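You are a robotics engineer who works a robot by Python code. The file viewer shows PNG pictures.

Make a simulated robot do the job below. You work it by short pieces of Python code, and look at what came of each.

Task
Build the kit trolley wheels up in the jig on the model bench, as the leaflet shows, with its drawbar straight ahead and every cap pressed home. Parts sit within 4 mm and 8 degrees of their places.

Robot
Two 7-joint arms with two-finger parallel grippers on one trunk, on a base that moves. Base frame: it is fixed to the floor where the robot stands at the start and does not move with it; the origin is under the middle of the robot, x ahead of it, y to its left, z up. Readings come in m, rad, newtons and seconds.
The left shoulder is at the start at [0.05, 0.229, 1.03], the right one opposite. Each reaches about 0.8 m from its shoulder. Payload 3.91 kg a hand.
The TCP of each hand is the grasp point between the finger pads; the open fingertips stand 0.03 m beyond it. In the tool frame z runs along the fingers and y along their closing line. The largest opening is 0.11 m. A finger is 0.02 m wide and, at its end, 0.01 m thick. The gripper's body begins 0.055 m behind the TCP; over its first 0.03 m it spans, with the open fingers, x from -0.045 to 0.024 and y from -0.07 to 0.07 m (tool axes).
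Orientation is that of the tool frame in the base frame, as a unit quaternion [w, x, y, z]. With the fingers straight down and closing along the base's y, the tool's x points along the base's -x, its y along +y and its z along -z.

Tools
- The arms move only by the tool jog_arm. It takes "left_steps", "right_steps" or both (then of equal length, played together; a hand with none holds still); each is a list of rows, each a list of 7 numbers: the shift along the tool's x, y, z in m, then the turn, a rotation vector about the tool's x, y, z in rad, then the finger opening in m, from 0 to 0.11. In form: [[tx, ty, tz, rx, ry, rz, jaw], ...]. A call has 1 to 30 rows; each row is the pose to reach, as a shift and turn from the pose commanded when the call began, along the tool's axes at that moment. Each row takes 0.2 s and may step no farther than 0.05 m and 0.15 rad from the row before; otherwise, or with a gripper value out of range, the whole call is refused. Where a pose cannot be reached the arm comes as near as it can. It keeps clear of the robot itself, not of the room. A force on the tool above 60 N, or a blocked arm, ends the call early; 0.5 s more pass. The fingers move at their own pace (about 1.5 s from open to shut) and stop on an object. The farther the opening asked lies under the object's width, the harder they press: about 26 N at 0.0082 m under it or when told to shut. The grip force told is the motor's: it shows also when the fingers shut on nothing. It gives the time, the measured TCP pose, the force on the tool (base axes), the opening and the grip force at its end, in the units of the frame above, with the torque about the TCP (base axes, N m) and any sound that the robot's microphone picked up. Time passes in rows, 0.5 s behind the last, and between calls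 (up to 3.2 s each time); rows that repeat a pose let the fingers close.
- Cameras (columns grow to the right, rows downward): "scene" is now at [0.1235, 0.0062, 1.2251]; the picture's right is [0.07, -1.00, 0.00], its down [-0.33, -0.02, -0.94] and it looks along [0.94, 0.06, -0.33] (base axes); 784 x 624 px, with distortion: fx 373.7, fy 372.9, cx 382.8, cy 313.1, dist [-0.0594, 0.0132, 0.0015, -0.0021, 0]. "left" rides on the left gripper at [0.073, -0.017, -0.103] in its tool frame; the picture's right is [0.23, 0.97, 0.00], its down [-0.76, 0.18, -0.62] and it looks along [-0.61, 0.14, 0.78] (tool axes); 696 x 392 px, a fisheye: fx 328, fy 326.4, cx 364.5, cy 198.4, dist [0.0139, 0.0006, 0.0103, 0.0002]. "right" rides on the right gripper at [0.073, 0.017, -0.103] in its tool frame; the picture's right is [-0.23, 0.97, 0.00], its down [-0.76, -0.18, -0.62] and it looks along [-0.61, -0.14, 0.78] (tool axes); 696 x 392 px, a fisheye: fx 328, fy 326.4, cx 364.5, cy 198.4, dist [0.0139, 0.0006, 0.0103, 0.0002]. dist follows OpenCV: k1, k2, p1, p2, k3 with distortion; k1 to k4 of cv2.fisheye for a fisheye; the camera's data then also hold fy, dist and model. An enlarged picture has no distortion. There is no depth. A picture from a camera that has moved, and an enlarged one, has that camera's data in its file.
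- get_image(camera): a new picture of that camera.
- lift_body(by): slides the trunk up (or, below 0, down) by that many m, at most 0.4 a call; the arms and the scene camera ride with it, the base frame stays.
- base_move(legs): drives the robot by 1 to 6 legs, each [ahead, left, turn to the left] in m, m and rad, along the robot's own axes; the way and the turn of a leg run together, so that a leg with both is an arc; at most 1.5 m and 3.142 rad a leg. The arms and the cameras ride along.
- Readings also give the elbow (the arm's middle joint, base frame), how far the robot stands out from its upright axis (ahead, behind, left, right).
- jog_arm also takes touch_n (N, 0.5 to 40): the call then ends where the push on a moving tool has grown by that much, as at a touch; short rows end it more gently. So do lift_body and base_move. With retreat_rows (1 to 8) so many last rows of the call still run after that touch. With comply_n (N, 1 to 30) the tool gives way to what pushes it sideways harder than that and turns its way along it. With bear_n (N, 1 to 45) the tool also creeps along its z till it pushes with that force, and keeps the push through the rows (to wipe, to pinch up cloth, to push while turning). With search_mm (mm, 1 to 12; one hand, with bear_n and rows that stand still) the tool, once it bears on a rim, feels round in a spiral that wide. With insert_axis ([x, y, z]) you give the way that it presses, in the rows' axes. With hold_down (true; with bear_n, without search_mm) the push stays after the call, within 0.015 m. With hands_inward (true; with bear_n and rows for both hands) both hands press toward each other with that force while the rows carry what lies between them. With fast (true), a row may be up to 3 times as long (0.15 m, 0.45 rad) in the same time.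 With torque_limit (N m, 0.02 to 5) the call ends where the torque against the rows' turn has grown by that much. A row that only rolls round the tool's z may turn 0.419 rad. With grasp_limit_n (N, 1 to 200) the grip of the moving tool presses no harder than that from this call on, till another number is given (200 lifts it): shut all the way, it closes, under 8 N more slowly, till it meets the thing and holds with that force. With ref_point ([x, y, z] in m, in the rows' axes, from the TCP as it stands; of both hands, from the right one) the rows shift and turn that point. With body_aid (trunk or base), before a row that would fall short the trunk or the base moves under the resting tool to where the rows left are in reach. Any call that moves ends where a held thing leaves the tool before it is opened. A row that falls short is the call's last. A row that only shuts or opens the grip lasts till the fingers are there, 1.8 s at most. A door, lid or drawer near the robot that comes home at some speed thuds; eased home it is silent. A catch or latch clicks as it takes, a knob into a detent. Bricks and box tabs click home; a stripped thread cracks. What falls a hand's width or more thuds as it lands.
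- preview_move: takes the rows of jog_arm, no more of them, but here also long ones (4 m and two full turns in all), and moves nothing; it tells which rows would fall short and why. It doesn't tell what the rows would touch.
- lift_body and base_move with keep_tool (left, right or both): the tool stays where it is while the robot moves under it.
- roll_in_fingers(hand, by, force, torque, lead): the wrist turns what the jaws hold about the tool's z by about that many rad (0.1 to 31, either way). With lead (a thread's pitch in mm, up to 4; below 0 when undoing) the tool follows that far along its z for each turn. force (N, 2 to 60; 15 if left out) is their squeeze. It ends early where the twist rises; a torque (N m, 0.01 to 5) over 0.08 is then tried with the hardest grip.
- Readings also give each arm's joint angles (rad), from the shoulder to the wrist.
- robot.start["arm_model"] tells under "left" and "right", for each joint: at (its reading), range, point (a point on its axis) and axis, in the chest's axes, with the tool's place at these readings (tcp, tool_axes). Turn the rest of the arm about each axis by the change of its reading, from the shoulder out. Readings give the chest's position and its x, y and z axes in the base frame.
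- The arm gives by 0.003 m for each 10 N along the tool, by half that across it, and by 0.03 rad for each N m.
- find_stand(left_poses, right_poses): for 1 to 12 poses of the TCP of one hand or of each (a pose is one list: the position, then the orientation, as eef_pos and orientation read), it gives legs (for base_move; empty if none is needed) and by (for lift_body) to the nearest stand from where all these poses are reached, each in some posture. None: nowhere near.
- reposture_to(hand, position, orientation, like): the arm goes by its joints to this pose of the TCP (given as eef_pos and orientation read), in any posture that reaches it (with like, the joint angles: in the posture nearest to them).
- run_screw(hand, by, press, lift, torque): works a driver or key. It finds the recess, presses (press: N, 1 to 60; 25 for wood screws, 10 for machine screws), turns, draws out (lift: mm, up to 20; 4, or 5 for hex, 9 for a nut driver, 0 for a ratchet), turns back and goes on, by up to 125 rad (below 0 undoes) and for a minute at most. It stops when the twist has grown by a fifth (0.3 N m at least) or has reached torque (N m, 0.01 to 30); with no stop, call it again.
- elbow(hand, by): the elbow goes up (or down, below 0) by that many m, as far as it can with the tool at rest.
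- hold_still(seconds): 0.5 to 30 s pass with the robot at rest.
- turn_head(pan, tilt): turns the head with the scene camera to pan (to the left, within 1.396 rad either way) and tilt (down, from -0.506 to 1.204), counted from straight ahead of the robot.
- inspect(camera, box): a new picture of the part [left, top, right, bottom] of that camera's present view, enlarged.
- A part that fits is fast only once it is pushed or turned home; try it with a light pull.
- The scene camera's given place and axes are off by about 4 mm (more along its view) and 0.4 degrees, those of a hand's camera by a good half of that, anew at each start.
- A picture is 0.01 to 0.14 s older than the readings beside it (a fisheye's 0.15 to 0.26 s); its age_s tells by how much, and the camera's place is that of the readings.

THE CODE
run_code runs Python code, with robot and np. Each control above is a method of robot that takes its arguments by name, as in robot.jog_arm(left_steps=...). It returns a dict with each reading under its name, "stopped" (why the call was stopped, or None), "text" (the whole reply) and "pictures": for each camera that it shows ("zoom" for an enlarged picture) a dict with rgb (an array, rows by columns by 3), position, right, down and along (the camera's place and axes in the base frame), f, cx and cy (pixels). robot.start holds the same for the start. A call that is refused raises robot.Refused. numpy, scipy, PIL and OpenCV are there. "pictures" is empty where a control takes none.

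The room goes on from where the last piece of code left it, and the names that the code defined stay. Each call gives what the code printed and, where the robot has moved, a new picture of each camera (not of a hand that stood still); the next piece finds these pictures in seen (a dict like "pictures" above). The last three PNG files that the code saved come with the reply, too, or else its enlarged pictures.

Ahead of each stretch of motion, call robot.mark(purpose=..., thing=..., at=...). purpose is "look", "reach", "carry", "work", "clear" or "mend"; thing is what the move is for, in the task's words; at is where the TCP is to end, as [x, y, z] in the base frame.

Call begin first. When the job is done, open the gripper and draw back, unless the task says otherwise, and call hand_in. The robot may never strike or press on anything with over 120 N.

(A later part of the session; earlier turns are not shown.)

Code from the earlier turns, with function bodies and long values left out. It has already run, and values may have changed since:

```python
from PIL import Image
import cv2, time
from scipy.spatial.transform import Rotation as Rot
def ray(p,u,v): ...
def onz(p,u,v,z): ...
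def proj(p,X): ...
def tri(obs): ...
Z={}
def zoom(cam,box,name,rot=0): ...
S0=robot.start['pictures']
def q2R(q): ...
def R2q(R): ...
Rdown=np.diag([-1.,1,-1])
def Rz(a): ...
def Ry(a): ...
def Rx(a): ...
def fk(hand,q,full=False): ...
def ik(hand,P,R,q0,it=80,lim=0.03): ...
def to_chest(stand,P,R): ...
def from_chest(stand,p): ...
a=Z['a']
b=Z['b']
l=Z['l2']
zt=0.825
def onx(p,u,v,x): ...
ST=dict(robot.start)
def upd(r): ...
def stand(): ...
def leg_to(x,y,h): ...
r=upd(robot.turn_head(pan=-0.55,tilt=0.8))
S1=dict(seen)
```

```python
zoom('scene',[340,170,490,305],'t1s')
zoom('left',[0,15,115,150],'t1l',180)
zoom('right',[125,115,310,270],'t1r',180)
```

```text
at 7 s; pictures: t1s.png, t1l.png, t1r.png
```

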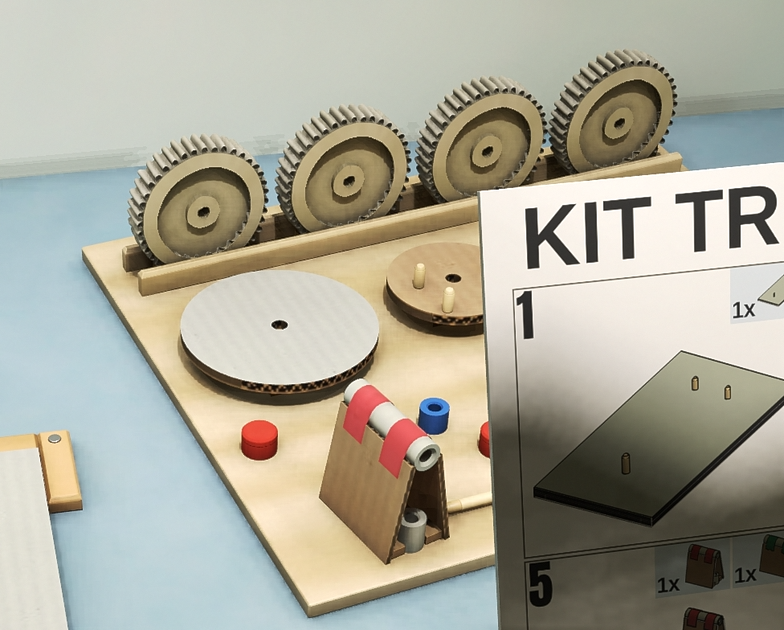

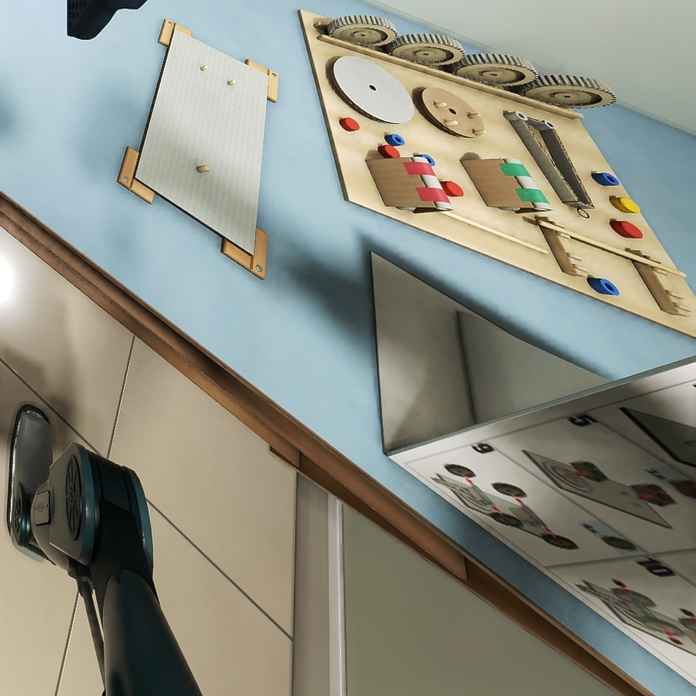

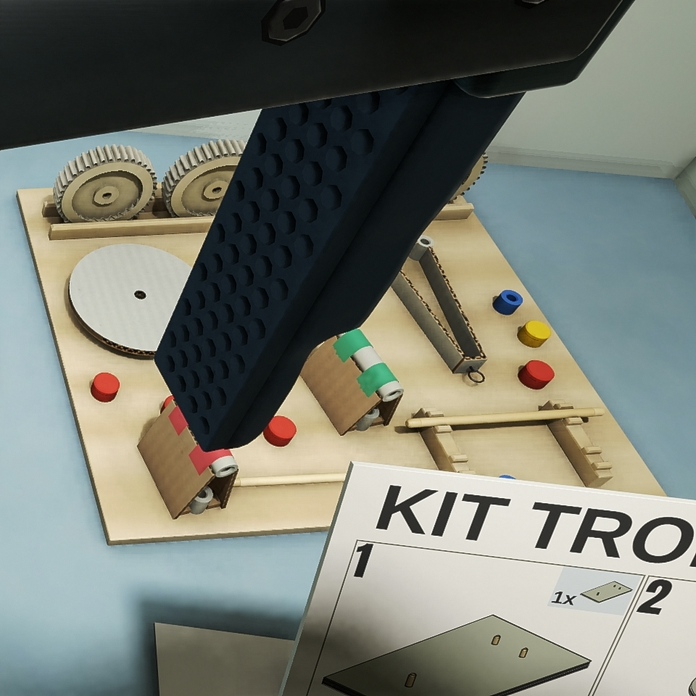

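```python
zoom('left',[45,25,100,80],'u1',180)
zoom('left',[12,30,58,100],'u2',180)
zoom('left',[30,70,100,145],'u3',180)
```

```text
at 7 s; pictures: u1.png, u2.png, u3.png
```

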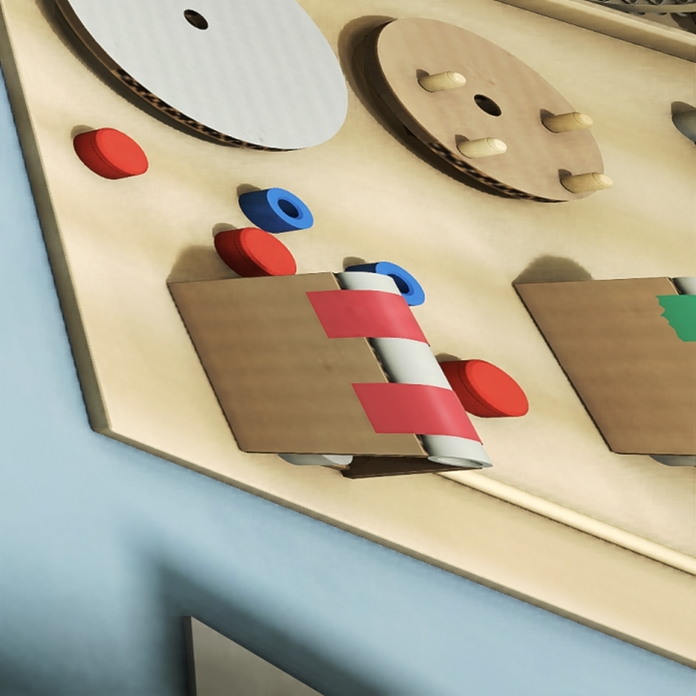

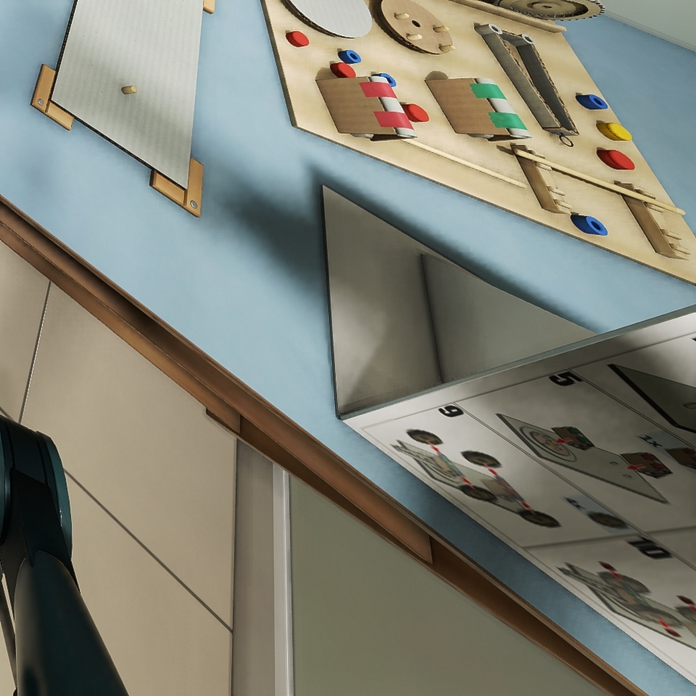

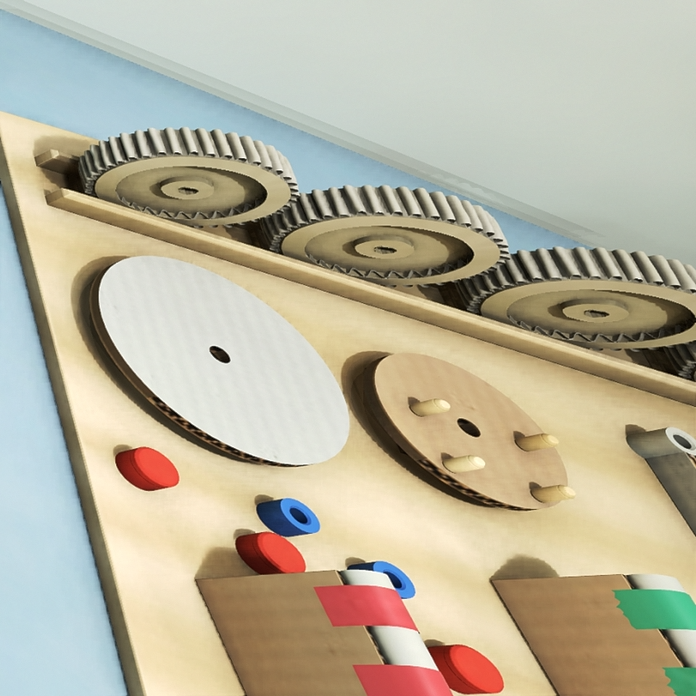

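```python
zoom('right',[55,8,105,50],'v1',180)
zoom('scene',[520,275,580,335],'v2')
zoom('scene',[555,315,625,380],'v3')
```

```text
at 7 s; pictures: v1.png, v2.png, v3.png
```

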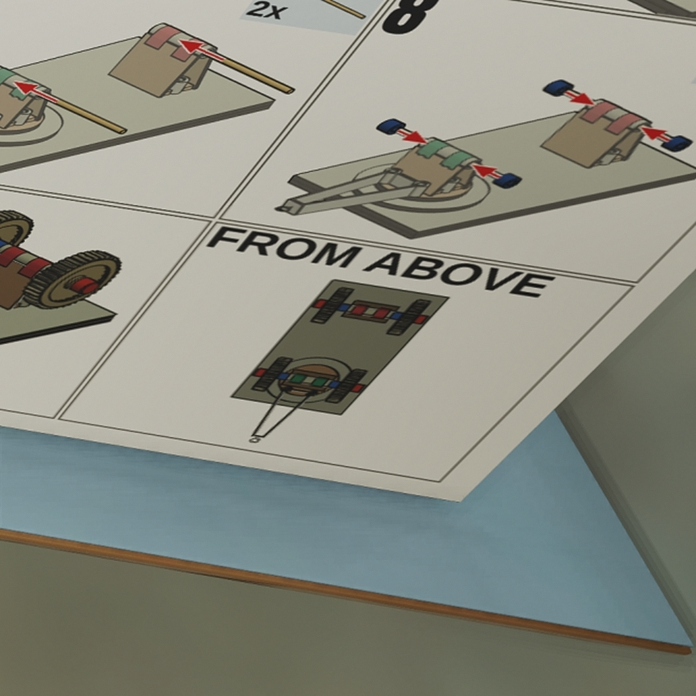

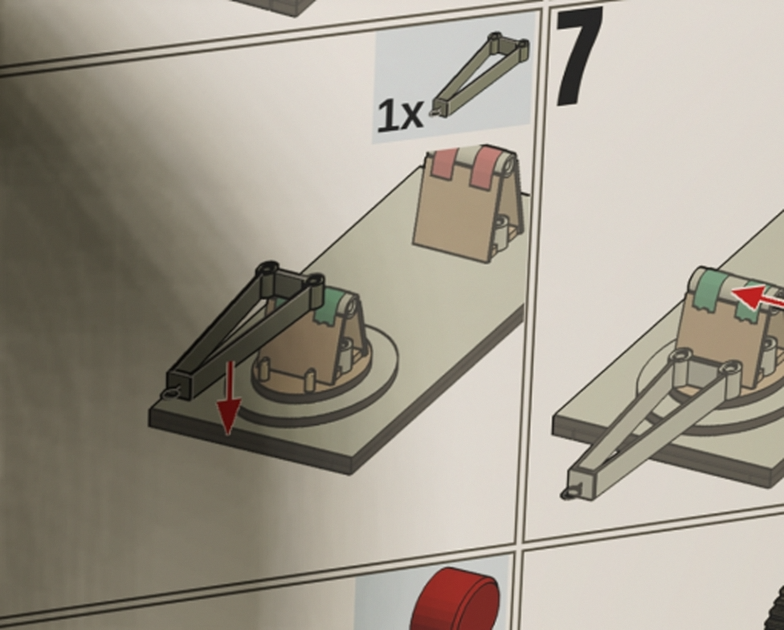

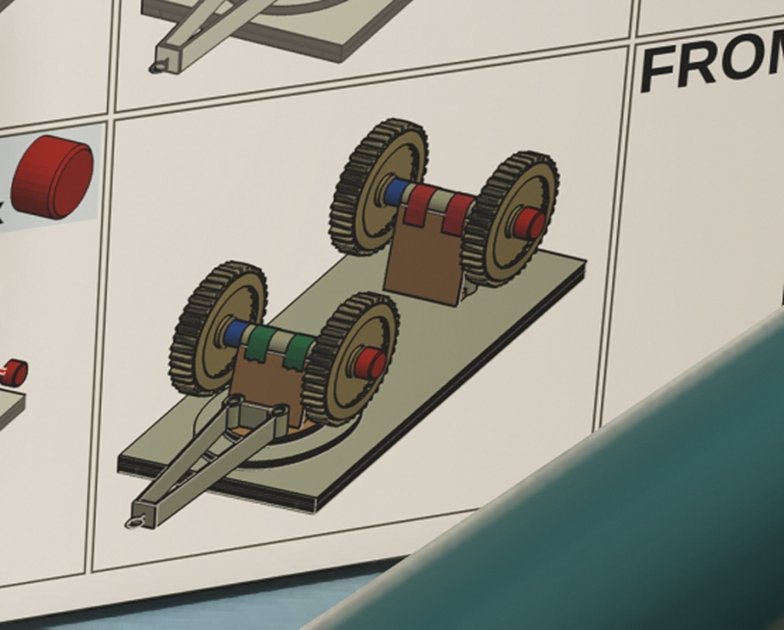

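```python
zoom('scene',[250,255,380,392],'j1s')
zoom('right',[305,40,455,205],'j1r')
zoom('left',[112,0,230,130],'j1l')
for h in ('left','right'):
    for S,rd in ((S0,robot.start),(S1,ST)):
        R=q2R(rd[h+'_orientation']);p=S[h]
        print(h,R.T@(p['position']-np.array(rd[h+'_eef_pos'])),R.T@p['right'],R.T@p['along'])
print(ST['right_orientation'],ST['right_eef_pos'],ST['right_joint angles'])
```

```text
left [ 0.0721 -0.0174 -0.1052] [0.2279 0.9737 0.0011] [-0.6072  0.1412  0.782 ]
left [ 0.0748 -0.0183 -0.1028] [0.2256 0.9742 0.0007] [-0.6082  0.1403  0.7813]
right [ 0.0726  0.0175 -0.1011] [-0.2264  0.974  -0.0016] [-0.6058 -0.1395  0.7833]
right [ 0.0727  0.0179 -0.1002] [-0.2284  0.9736 -0.0017] [-0.6074 -0.1412  0.7818]
[0.0, -0.148, 0.989, 0.0] [0.8421, -0.0761, 1.2771] [2.028, 0.621, -1.354, 1.613, -1.14, 2.012, -2.011]
at 7 s; pictures: j1s.png, j1r.png, j1l.png
```

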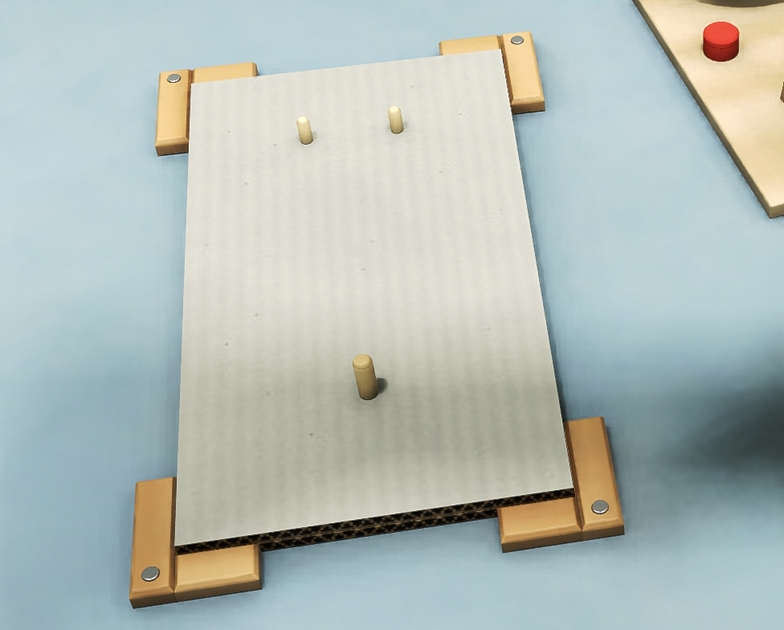

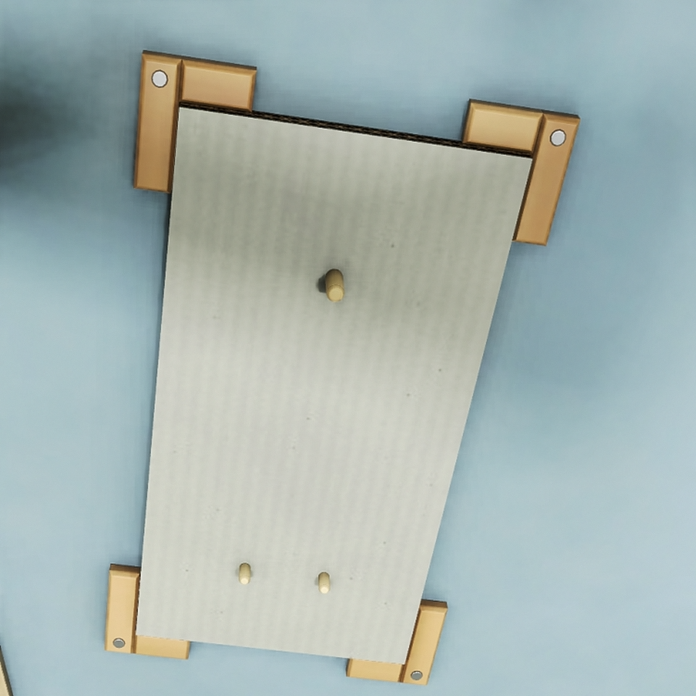

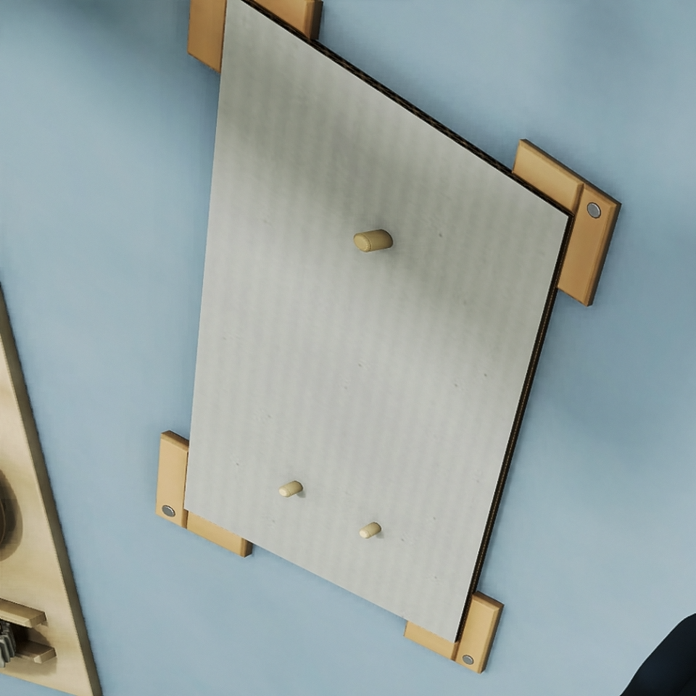

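```python
from scipy.optimize import least_squares
OBS=[]  # (view id, cam, picture(no rgb), name,u,v)
def lite(p): return {k:v for k,v in p.items() if k!='rgb'}
def add(vid,cam,p,d,rot=0):
    for n,(u,v) in d.items():
        if rot: u,v=p['rgb'].shape[1]-1-u,p['rgb'].shape[0]-1-v
        OBS.append((vid,cam,lite(p),n,float(u),float(v)))
add('s1','scene',Z['j1s'],dict(pFL=(175.5,545),pFR=(573,488),pBL=(191,83.5),pBR=(501,49.5),sFL=(150.5,573),sFR=(600,506.5),sBL=(173.5,78),sBR=(516.5,39.5),pin=(362.5,360),pegL=(302.5,120),pegR=(394,109.5),d1=(311,434.5),d2=(256,315),d3=(226.5,344)))
add('r1','right',Z['j1r'],dict(pFL=(531,157.5),pFR=(179.5,106.5),pBL=(404,663.5),pBR=(136.5,634.5),sFL=(557.5,137.5),sFR=(159.5,78.5),sBL=(416.5,675.5),sBR=(119,643),pin=(335.5,293),pegL=(323.5,588),pegR=(244,579),d1=(392.5,245),d2=(408,395),d3=(440,370)))
add('l1','left',Z['j1l'],dict(pFL=(568,215.5),pBL=(453,642),pBR=(184.5,509),sFL=(594,210.5),sBL=(468,660),sBR=(168,511.5),pin=(361,243),pegL=(363.5,533.5),pegR=(283.5,491),d1=(440.5,235),d2=(455.5,385),d3=(486,375)))
add('s1','scene',Z['t1s'],dict(disc=(279,324),tt=(453,278),w1=(204,212),w2=(348,181),w3=(488,151),w4=(620,122),cap1=(259,431),blue1=(434,407),trFL=(308,607),trBL=(83,248),redN=(427,457),lfTL=(479,191)))
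add('l1','left',Z['u3'],dict(disc=(220,354),tt=(468,427),w1=(187,190),w2=(383,250),w3=(598,314),cap1=(154,469),blue1=(301,516)),180)
add('l1','left',Z['u1'],dict(trFL=(104,430),redN=(461,462)),180)
add('r1','right',Z['t1r'],dict(disc=(140,294),w1=(106,197),w2=(219,190),cap1=(105,383),trFL=(107,539),trBL=(17,189),redN=(226,469),lfTL=(352,462),blue4=(509,297),yel=(536,329),cap4=(538,370),cap3=(280,426),grnN=(391,393)),180)
add('l1','left',Z['t1l'],dict(trBL=(300,10),w4=(581,99)),180)
add('l1','left',Z['u2'],dict(blue4=(597,103),yel=(619,132),cap4=(621,161),cap3=(417,114),grnN=(520,137)),180)
add('s0','scene',Z['b'] if False else b,dict(pFL=(136,444),pFR=(641,474),pBL=(216,131),pBR=(608,149),sFL=(101,463),sFR=(675,499),sBL=(194,127),sBR=(629,148)))
add('s0','scene',a,dict(disc=(356,338),w1=(269,222),w2=(470,218),trBL=(101,277),redN=(537,394)))
add('l0','left',l,dict(tt=(147,189),w4=(483,48),blue4=(655,257),grnN=(471,319)),180)
CAL={c:np.zeros(6) for c in('scene','left','right')}
def corr(p,e):
    B=np.stack([p['right'],p['down'],p['along']],1)
    U,_,Vt=np.linalg.svd(B);B=U@Vt
    B2=B@Rot.from_rotvec(e[3:]).as_matrix(); q=dict(p)
    q['position']=np.array(p['position'])+B@e[:3]; q['right'],q['down'],q['along']=B2.T
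    return q
def ba(verbose=True,extra=None):
    global PT,VE
    names=sorted({o[3] for o in OBS}); names=[n for n in names if len({o[0] for o in OBS if o[3]==n})>1]
    obs=[o for o in OBS if o[3] in names]; vids=sorted({o[0] for o in obs}); cams=['scene','left','right']
    X0=np.array([tri([(corr(o[2],CAL[o[1]]),o[4],o[5]) for o in obs if o[3]==n])[0] for n in names])
    x0=np.r_[np.concatenate([CAL[c] for c in cams]),np.zeros(6*len(vids)),X0.ravel()]
    pri=np.r_[[.003,.003,.006,.005,.005,.005],[.002]*3+[.003]*3,[.002]*3+[.003]*3,([.001]*3+[.0015]*3)*len(vids)]
    def res(x,raw=False):
        X=x[len(pri):].reshape(-1,3); out=[]
        for vid,cam,p,n,u,v in obs:
            e=x[6*cams.index(cam):][:6]+x[18+6*vids.index(vid):][:6]
            out.append((proj(corr(p,e),X[names.index(n)])[0]-[u,v])/1.0)
        if raw: return out
        ex=extra(dict(zip(names,X))) if extra else []
        return np.r_[np.ravel(out),x[:len(pri)]/pri,ex]
    s=least_squares(res,x0,x_scale=0.001,loss='soft_l1',f_scale=2.0); x=s.x
    for i,c in enumerate(cams): CAL[c]=x[6*i:6*i+6]
    VE={v:x[18+6*i:][:6] for i,v in enumerate(vids)}
    PT=dict(zip(names,x[len(pri):].reshape(-1,3)))
    if verbose:
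        print(CAL); print(VE)
        for o,e in zip(obs,res(x,True)):
            if np.linalg.norm(e)>2.5: print('res',o[0],o[3],e)
        for n in names: print(n,PT[n])
def level(P): 
    z=[P[n][2] for n in('pFL','pFR','pBL','pBR','d1','d2','d3')]; z2=[P[n][2] for n in('sFL','sFR','sBL','sBR')]; z3=[P[n][2] for n in('w1','w2','w3','w4')]
    return np.r_[(z-np.mean(z))/2e-4,(z2-np.mean(z2))/2e-4,(z3-np.mean(z3))/5e-4]
ba(extra=level)
```

```text
{'scene': array([ 0.0003, -0.0004,  0.0061,  0.0024,  0.0039,  0.0003]), 'left': array([ 0.0001, -0.0009, -0.0004, -0.0016, -0.0027, -0.0012]), 'right': array([ 0.0004,  0.0003, -0.0005,  0.0016,  0.0016,  0.0004])}
{'l0': array([ 0.0001, -0.0002, -0.    ,  0.0002, -0.0006,  0.0007]), 'l1': array([-0.0001, -0.    , -0.    , -0.0007,  0.    , -0.001 ]), 'r1': array([ 0.0001,  0.0001, -0.0001,  0.0004,  0.0004,  0.0001]), 's0': array([ 0.0003,  0.    ,  0.    , -0.0001,  0.0006,  0.    ]), 's1': array([-0.0002, -0.0001,  0.0001,  0.0003, -0.0002,  0.    ])}
res s1 blue1 [-0.8987 20.0841]
res r1 w2 [3.2392 0.7563]
res l1 w4 [14.4365  2.0227]
blue1 [ 1.207  -0.349   0.7822]
blue4 [ 1.2479 -0.5395  0.8448]
cap1 [ 1.1534 -0.2351  0.8411]
cap3 [ 1.1244 -0.3474  0.8423]
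cap4 [ 1.1824 -0.5362  0.8434]
d1 [ 0.9573 -0.0156  0.8329]
d2 [1.0278 0.0005 0.8329]
d3 [1.0143 0.0139 0.8329]
disc [ 1.2332 -0.2679  0.8457]
grnN [ 1.1327 -0.4079  0.8751]
lfTL [ 0.9488 -0.248   1.0858]
pBL [1.1895 0.0196 0.8329]
pBR [ 1.1793 -0.1295  0.8328]
pFL [0.9166 0.0384 0.8329]
pFR [ 0.906  -0.1102  0.8329]
pegL [ 1.1339 -0.0305  0.8452]
pegR [ 1.1306 -0.0722  0.8454]
pin [ 0.9733 -0.0402  0.8525]
redN [ 1.0633 -0.2876  0.8854]
sBL [1.1997 0.0283 0.8303]
sBR [ 1.1879 -0.1391  0.8302]
sFL [0.9085 0.0485 0.8302]
sFR [ 0.8965 -0.1188  0.8302]
trBL [ 1.3566 -0.1858  0.8293]
trFL [ 1.0415 -0.2279  0.8277]
tt [ 1.2529 -0.371   0.8452]
w1 [ 1.3127 -0.2466  0.8688]
w2 [ 1.3247 -0.3326  0.8687]
w3 [ 1.3369 -0.4195  0.8688]
w4 [ 1.3476 -0.5053  0.8692]
yel [ 1.2204 -0.5496  0.8427]
at 7 s; pictures: none, as the robot has not moved
```

```python
OBS=[o for o in OBS if not(o[0]=='l1' and o[3] in('w4','blue1'))]
OBS=[(o[0],o[1],o[2],'blue2' if o[3]=='blue1' else o[3],o[4],o[5]) for o in OBS]
add('l1','left',Z['u3'],dict(blue2=(393,579)),180)
ba(extra=level,verbose=False)
def C(cam,p,vid=None):
    return corr(p,CAL[cam]+(VE[vid] if vid in VE else 0))
from PIL import ImageDraw
def rect(ps,O,ex,ey,w,h,res,name=None,grid=0.01,marks=()):
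    # picture columns along ex, rows along ey; O is the middle
    if isinstance(ps,dict): ps=[ps]
    W,H=int(round(w/res)),int(round(h/res)); O,ex,ey=map(lambda v:np.array(v,float),(O,ex,ey))
    uu,vv=np.meshgrid((np.arange(W)-W/2)*res,(np.arange(H)-H/2)*res)
    X=O+uu.reshape(-1,1)*ex+vv.reshape(-1,1)*ey
    out=np.zeros((H,W,3),np.uint8)
    for p in ps:
        m=proj(p,X).reshape(H,W,2).astype(np.float32)
        im=cv2.remap(p['rgb'],m[...,0],m[...,1],cv2.INTER_CUBIC)
        ok=(m[...,0]>=0)&(m[...,1]>=0)&(m[...,0]<p['rgb'].shape[1]-1)&(m[...,1]<p['rgb'].shape[0]-1)
        out[ok]=im[ok]
    im=Image.fromarray(out); d=ImageDraw.Draw(im)
    if grid:
        a0,b0=O@ex,O@ey
        for A in np.arange(np.ceil((a0-w/2)/grid),(a0+w/2)/grid+1e-9):
            u=W/2+(A*grid-a0)/res; d.text((u-10,0),'%d'%round(A*grid*1000),fill=(255,0,255))
            for B in np.arange(np.ceil((b0-h/2)/grid),(b0+h/2)/grid+1e-9):
                v=H/2+(B*grid-b0)/res; d.line([u-2,v,u+2,v],fill=(255,0,255)); d.line([u,v-2,u,v+2],fill=(255,0,255))
        for B in np.arange(np.ceil((b0-h/2)/grid),(b0+h/2)/grid+1e-9):
            d.text((0,H/2+(B*grid-b0)/res-5),'%d'%round(B*grid*1000),fill=(255,0,255))
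    if name: im.save(name+'.png')
    return im
def top(ps,x,y,z,w,h,res,name,grid=0.01): return rect(ps,[x,y,z],[0,-1,0],[-1,0,0],w,h,res,name,grid)
for n in PT: print(n,PT[n])
top([C('left',Z[k],'l1') for k in('t1l','u2','u3','u1')],1.22,-0.40,0.829,0.46,0.40,0.0005,'m1',0.02)
top([C('right',Z['t1r'],'r1')],1.22,-0.40,0.829,0.46,0.40,0.0005,'m2',0.02)
top([C('scene',Z['t1s'],'s1')],1.22,-0.40,0.829,0.46,0.40,0.0005,'m3',0.02)
```

```text
blue2 [ 1.1514 -0.3255  0.8413]
blue4 [ 1.247  -0.5387  0.8453]
cap1 [ 1.153  -0.2352  0.8412]
cap3 [ 1.1239 -0.3473  0.8424]
cap4 [ 1.1815 -0.5356  0.8438]
d1 [ 0.9573 -0.0157  0.8326]
d2 [1.0278 0.0004 0.8326]
d3 [1.0142 0.0138 0.8326]
disc [ 1.2329 -0.268   0.8457]
grnN [ 1.132  -0.4074  0.8755]
lfTL [ 0.9482 -0.2477  1.0861]
pBL [1.1895 0.0194 0.8326]
pBR [ 1.1793 -0.1298  0.8325]
pFL [0.9166 0.0383 0.8326]
pFR [ 0.906  -0.1103  0.8326]
pegL [ 1.1338 -0.0307  0.845 ]
pegR [ 1.1305 -0.0724  0.8452]
pin [ 0.9732 -0.0403  0.8523]
redN [ 1.063  -0.2876  0.8854]
sBL [1.1997 0.0281 0.83  ]
sBR [ 1.1879 -0.1393  0.83  ]
sFL [0.9085 0.0484 0.83  ]
sFR [ 0.8965 -0.1189  0.83  ]
trBL [ 1.3565 -0.186   0.8292]
trFL [ 1.0412 -0.228   0.8277]
tt [ 1.2523 -0.3708  0.8455]
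w1 [ 1.3125 -0.2468  0.8687]
w2 [ 1.3244 -0.3328  0.8686]
w3 [ 1.3366 -0.4198  0.8687]
w4 [ 1.3489 -0.5061  0.8687]
yel [ 1.2195 -0.549   0.8432]
at 7 s; pictures: m1.png, m2.png, m3.png
```

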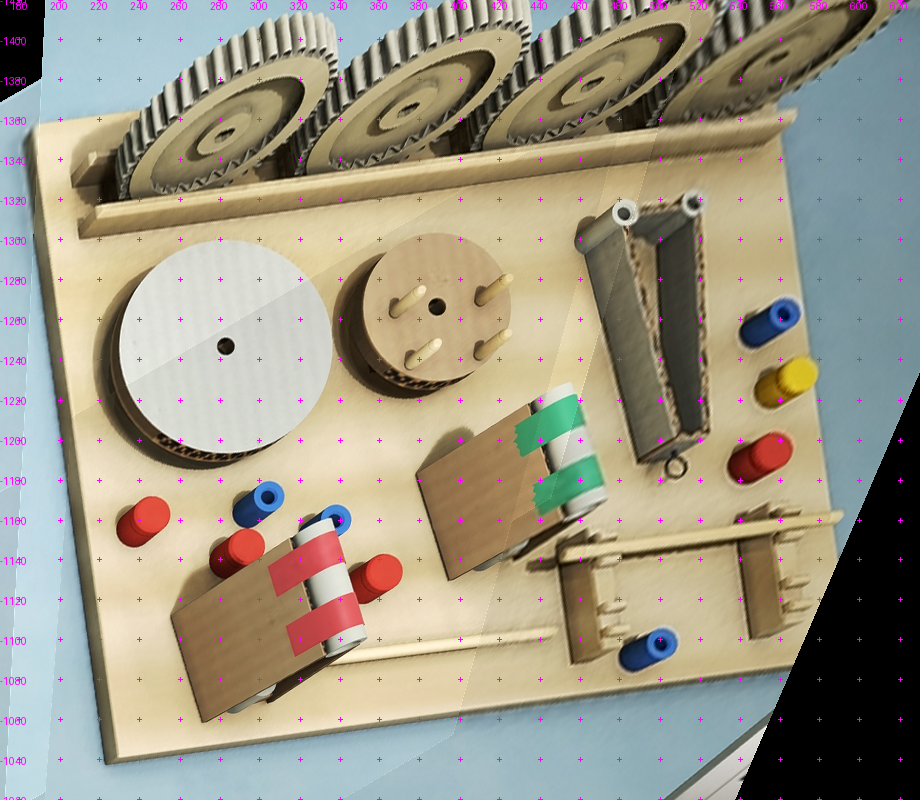

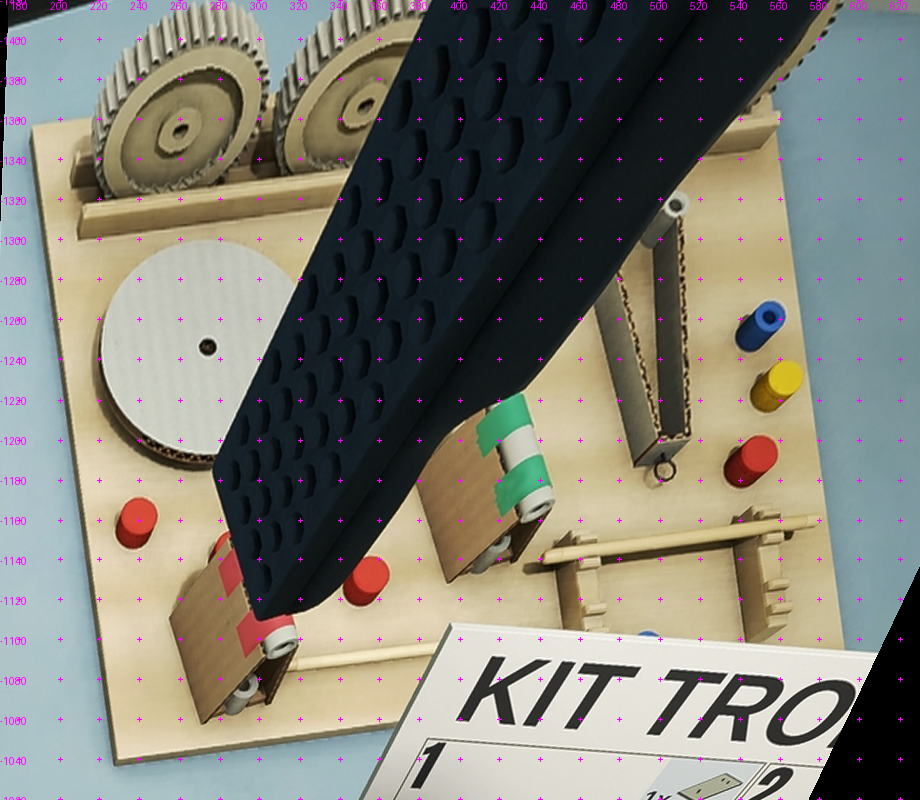

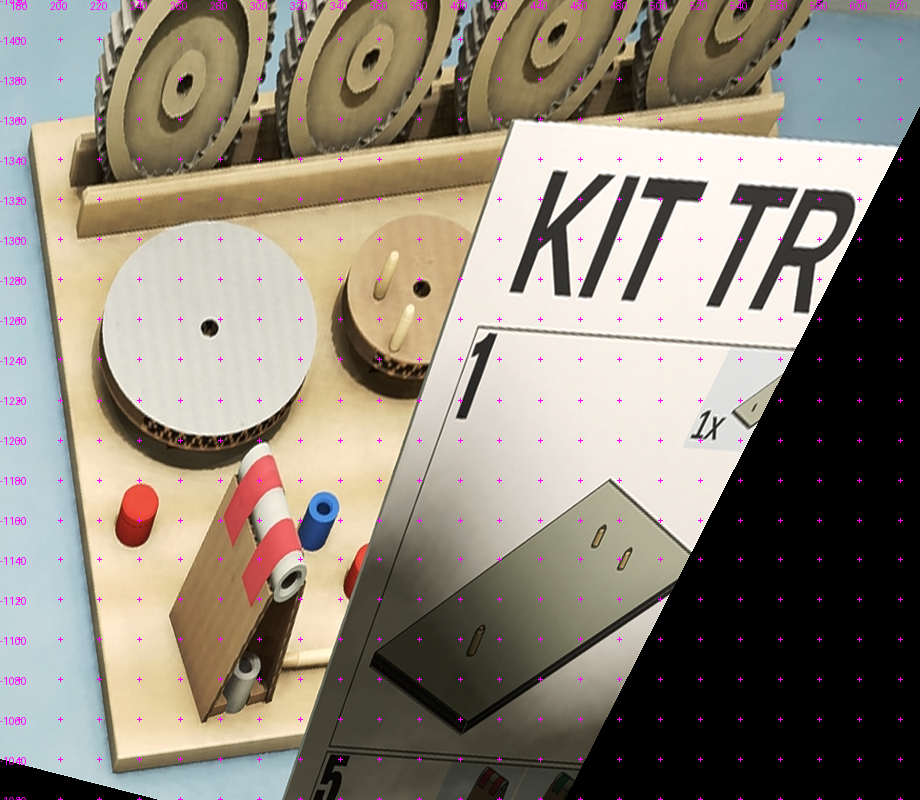

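```python
s0=C('scene',S0['scene'],'s0'); s1=C('scene',S1['scene'],'s1')
rect(s0,[0.4147,-0.19,1.19],[0,-1,0],[0,0,-1],0.32,0.30,0.0004,'m1',0.02)
rect(s0,[0.4821,0.25,1.27],[0,-1,0],[0,0,-1],0.32,0.30,0.0004,'m2',0.02)
r1=C('right',S1['right'],'r1'); l1=C('left',S1['left'],'l1')
top([s1],0.95,-0.2,0.8195,1.2,0.6,0.00125,'m3',0.05)
for P in ([1.30,-0.25,0.9],[1.28,-0.25,0.9],[1.26,-0.25,0.9],[1.24,-0.25,0.9],[1.22,-0.25,0.9],[1.28,-0.1,0.9],[1.26,-0.4,0.9],[1.24,-0.5,0.9]):
    r=robot.find_stand(right_poses=[list(P)+R2q(Rdown)])
    print(P,r['text'].replace('\n',' '))
```

```text
[1.3, -0.25, 0.9] legs: None by: None
[1.28, -0.25, 0.9] legs: None by: None
[1.26, -0.25, 0.9] legs: [[0.0, -0.225, 0.0], [0.0, 0.0, 1.047]] by: -0.1
[1.24, -0.25, 0.9] legs: [[0.0, -0.225, 0.0], [0.0, 0.0, 1.047]] by: -0.1
[1.22, -0.25, 0.9] legs: [[0.0, -0.225, 0.0], [0.0, 0.0, 1.047]] by: -0.1
[1.28, -0.1, 0.9] legs: [[0.075, 0.0, 0.0], [0.0, 0.0, 1.047]] by: -0.1
[1.26, -0.4, 0.9] legs: [[0.0, -0.225, 0.0], [0.0, 0.0, 1.047]] by: -0.1
[1.24, -0.5, 0.9] legs: None by: None
at 7 s; pictures: scene, m1.png, m2.png, m3.png
```

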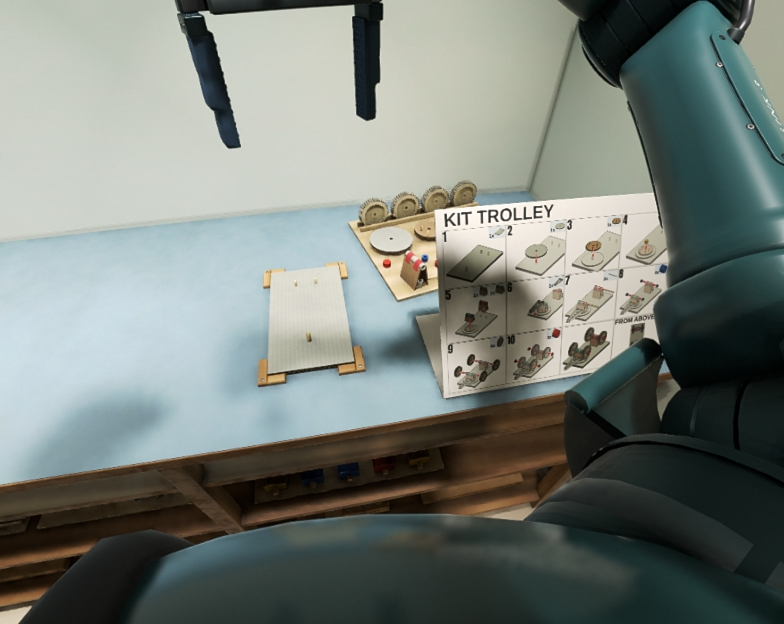

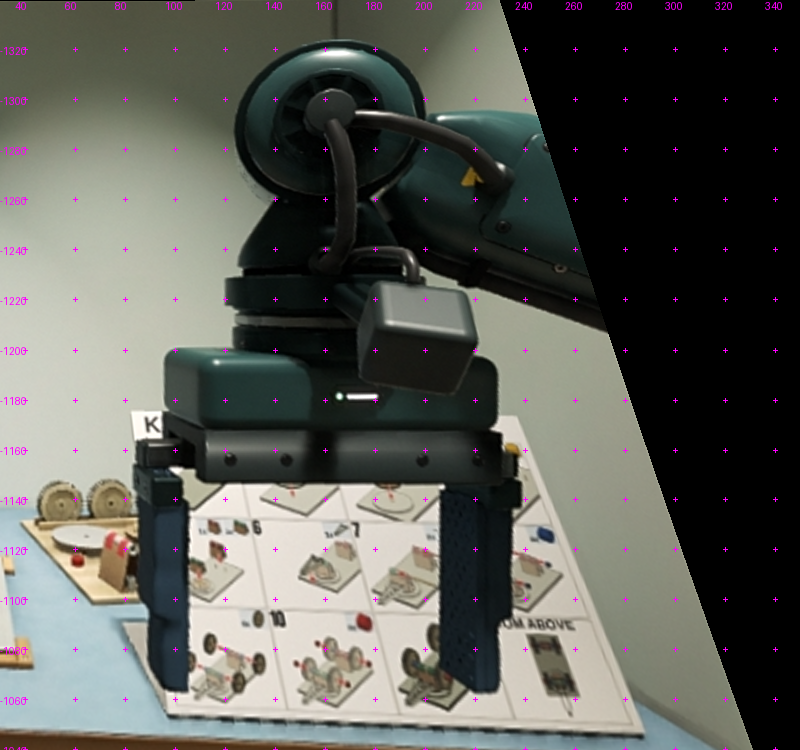

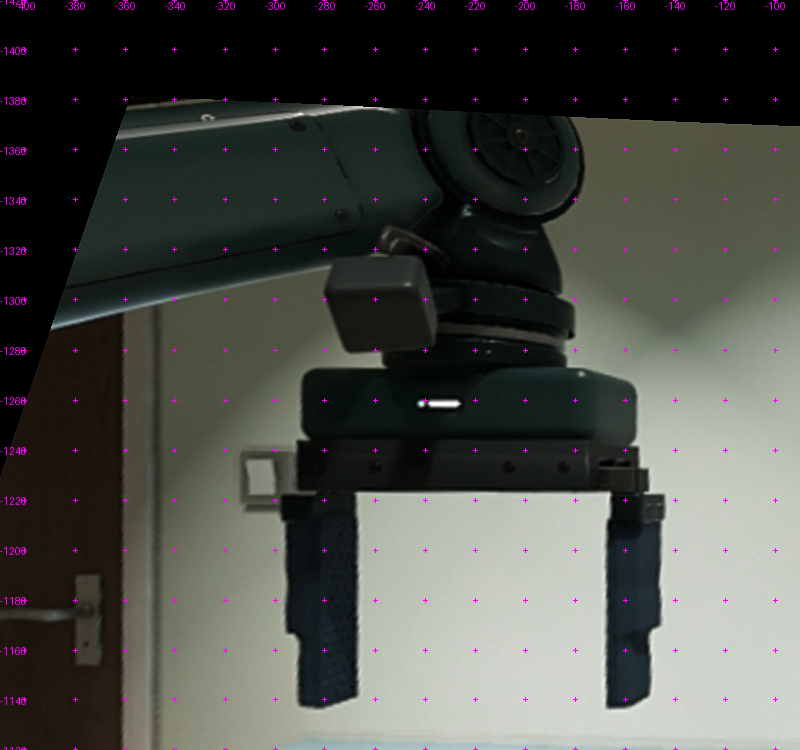

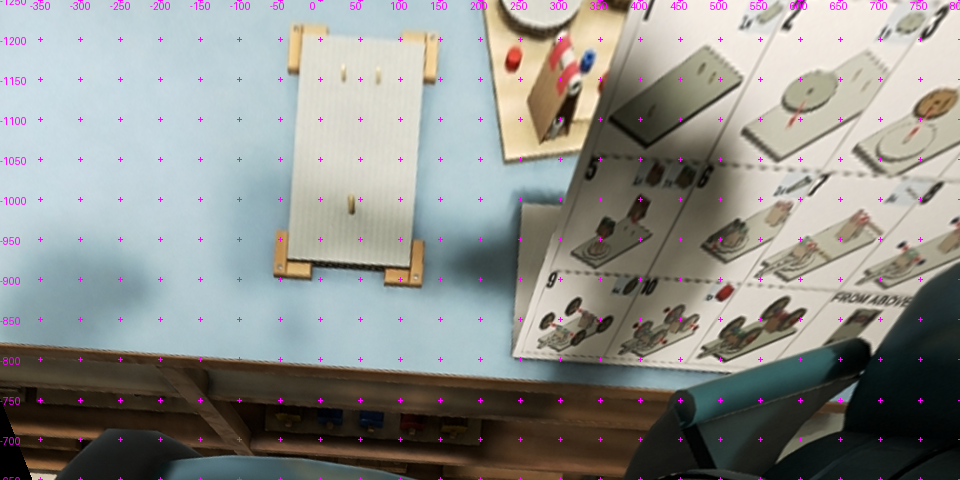

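```python
r0=C('right',S0['right']); 
top([r0],0.55,-0.45,0.0,1.0,0.9,0.00125,'m1',0.05)
top([r1],1.1,-0.5,0.8195,0.8,0.9,0.00125,'m2',0.05)
print(onz(s1,530,191,0.8195),onz(s1,300,212,0.8195), onz(s0,771,417,0.8195))
print(tri([(s0,738,406),(C('right',Z['v1'],'r1'),695-460,695-501)]), onz(s0,722,262,1.086), onz(s1,445,398,0.8195), onz(s1,416,316,0.8195))
for z in (0.8195,): print(onz(s1,0,487,z),onz(s1,300,439,z),onz(s1,560,393,z))
```

```text
[ 1.4152 -0.7609  0.8195] [ 1.4573 -0.0689  0.8195] [ 0.7451 -0.7016  0.8195]
(array([ 0.7706, -0.6552,  0.8257]), [0.0011556525895305945, 0.0011556525895305373]) [ 0.9059 -0.6548  1.086 ] [ 0.8036 -0.2421  0.8195] [ 0.9958 -0.2543  0.8195]
[0.8199 0.4267 0.8195] [ 0.7914 -0.0017  0.8195] [ 0.7618 -0.4357  0.8195]
at 7 s; pictures: m1.png, m2.png
```

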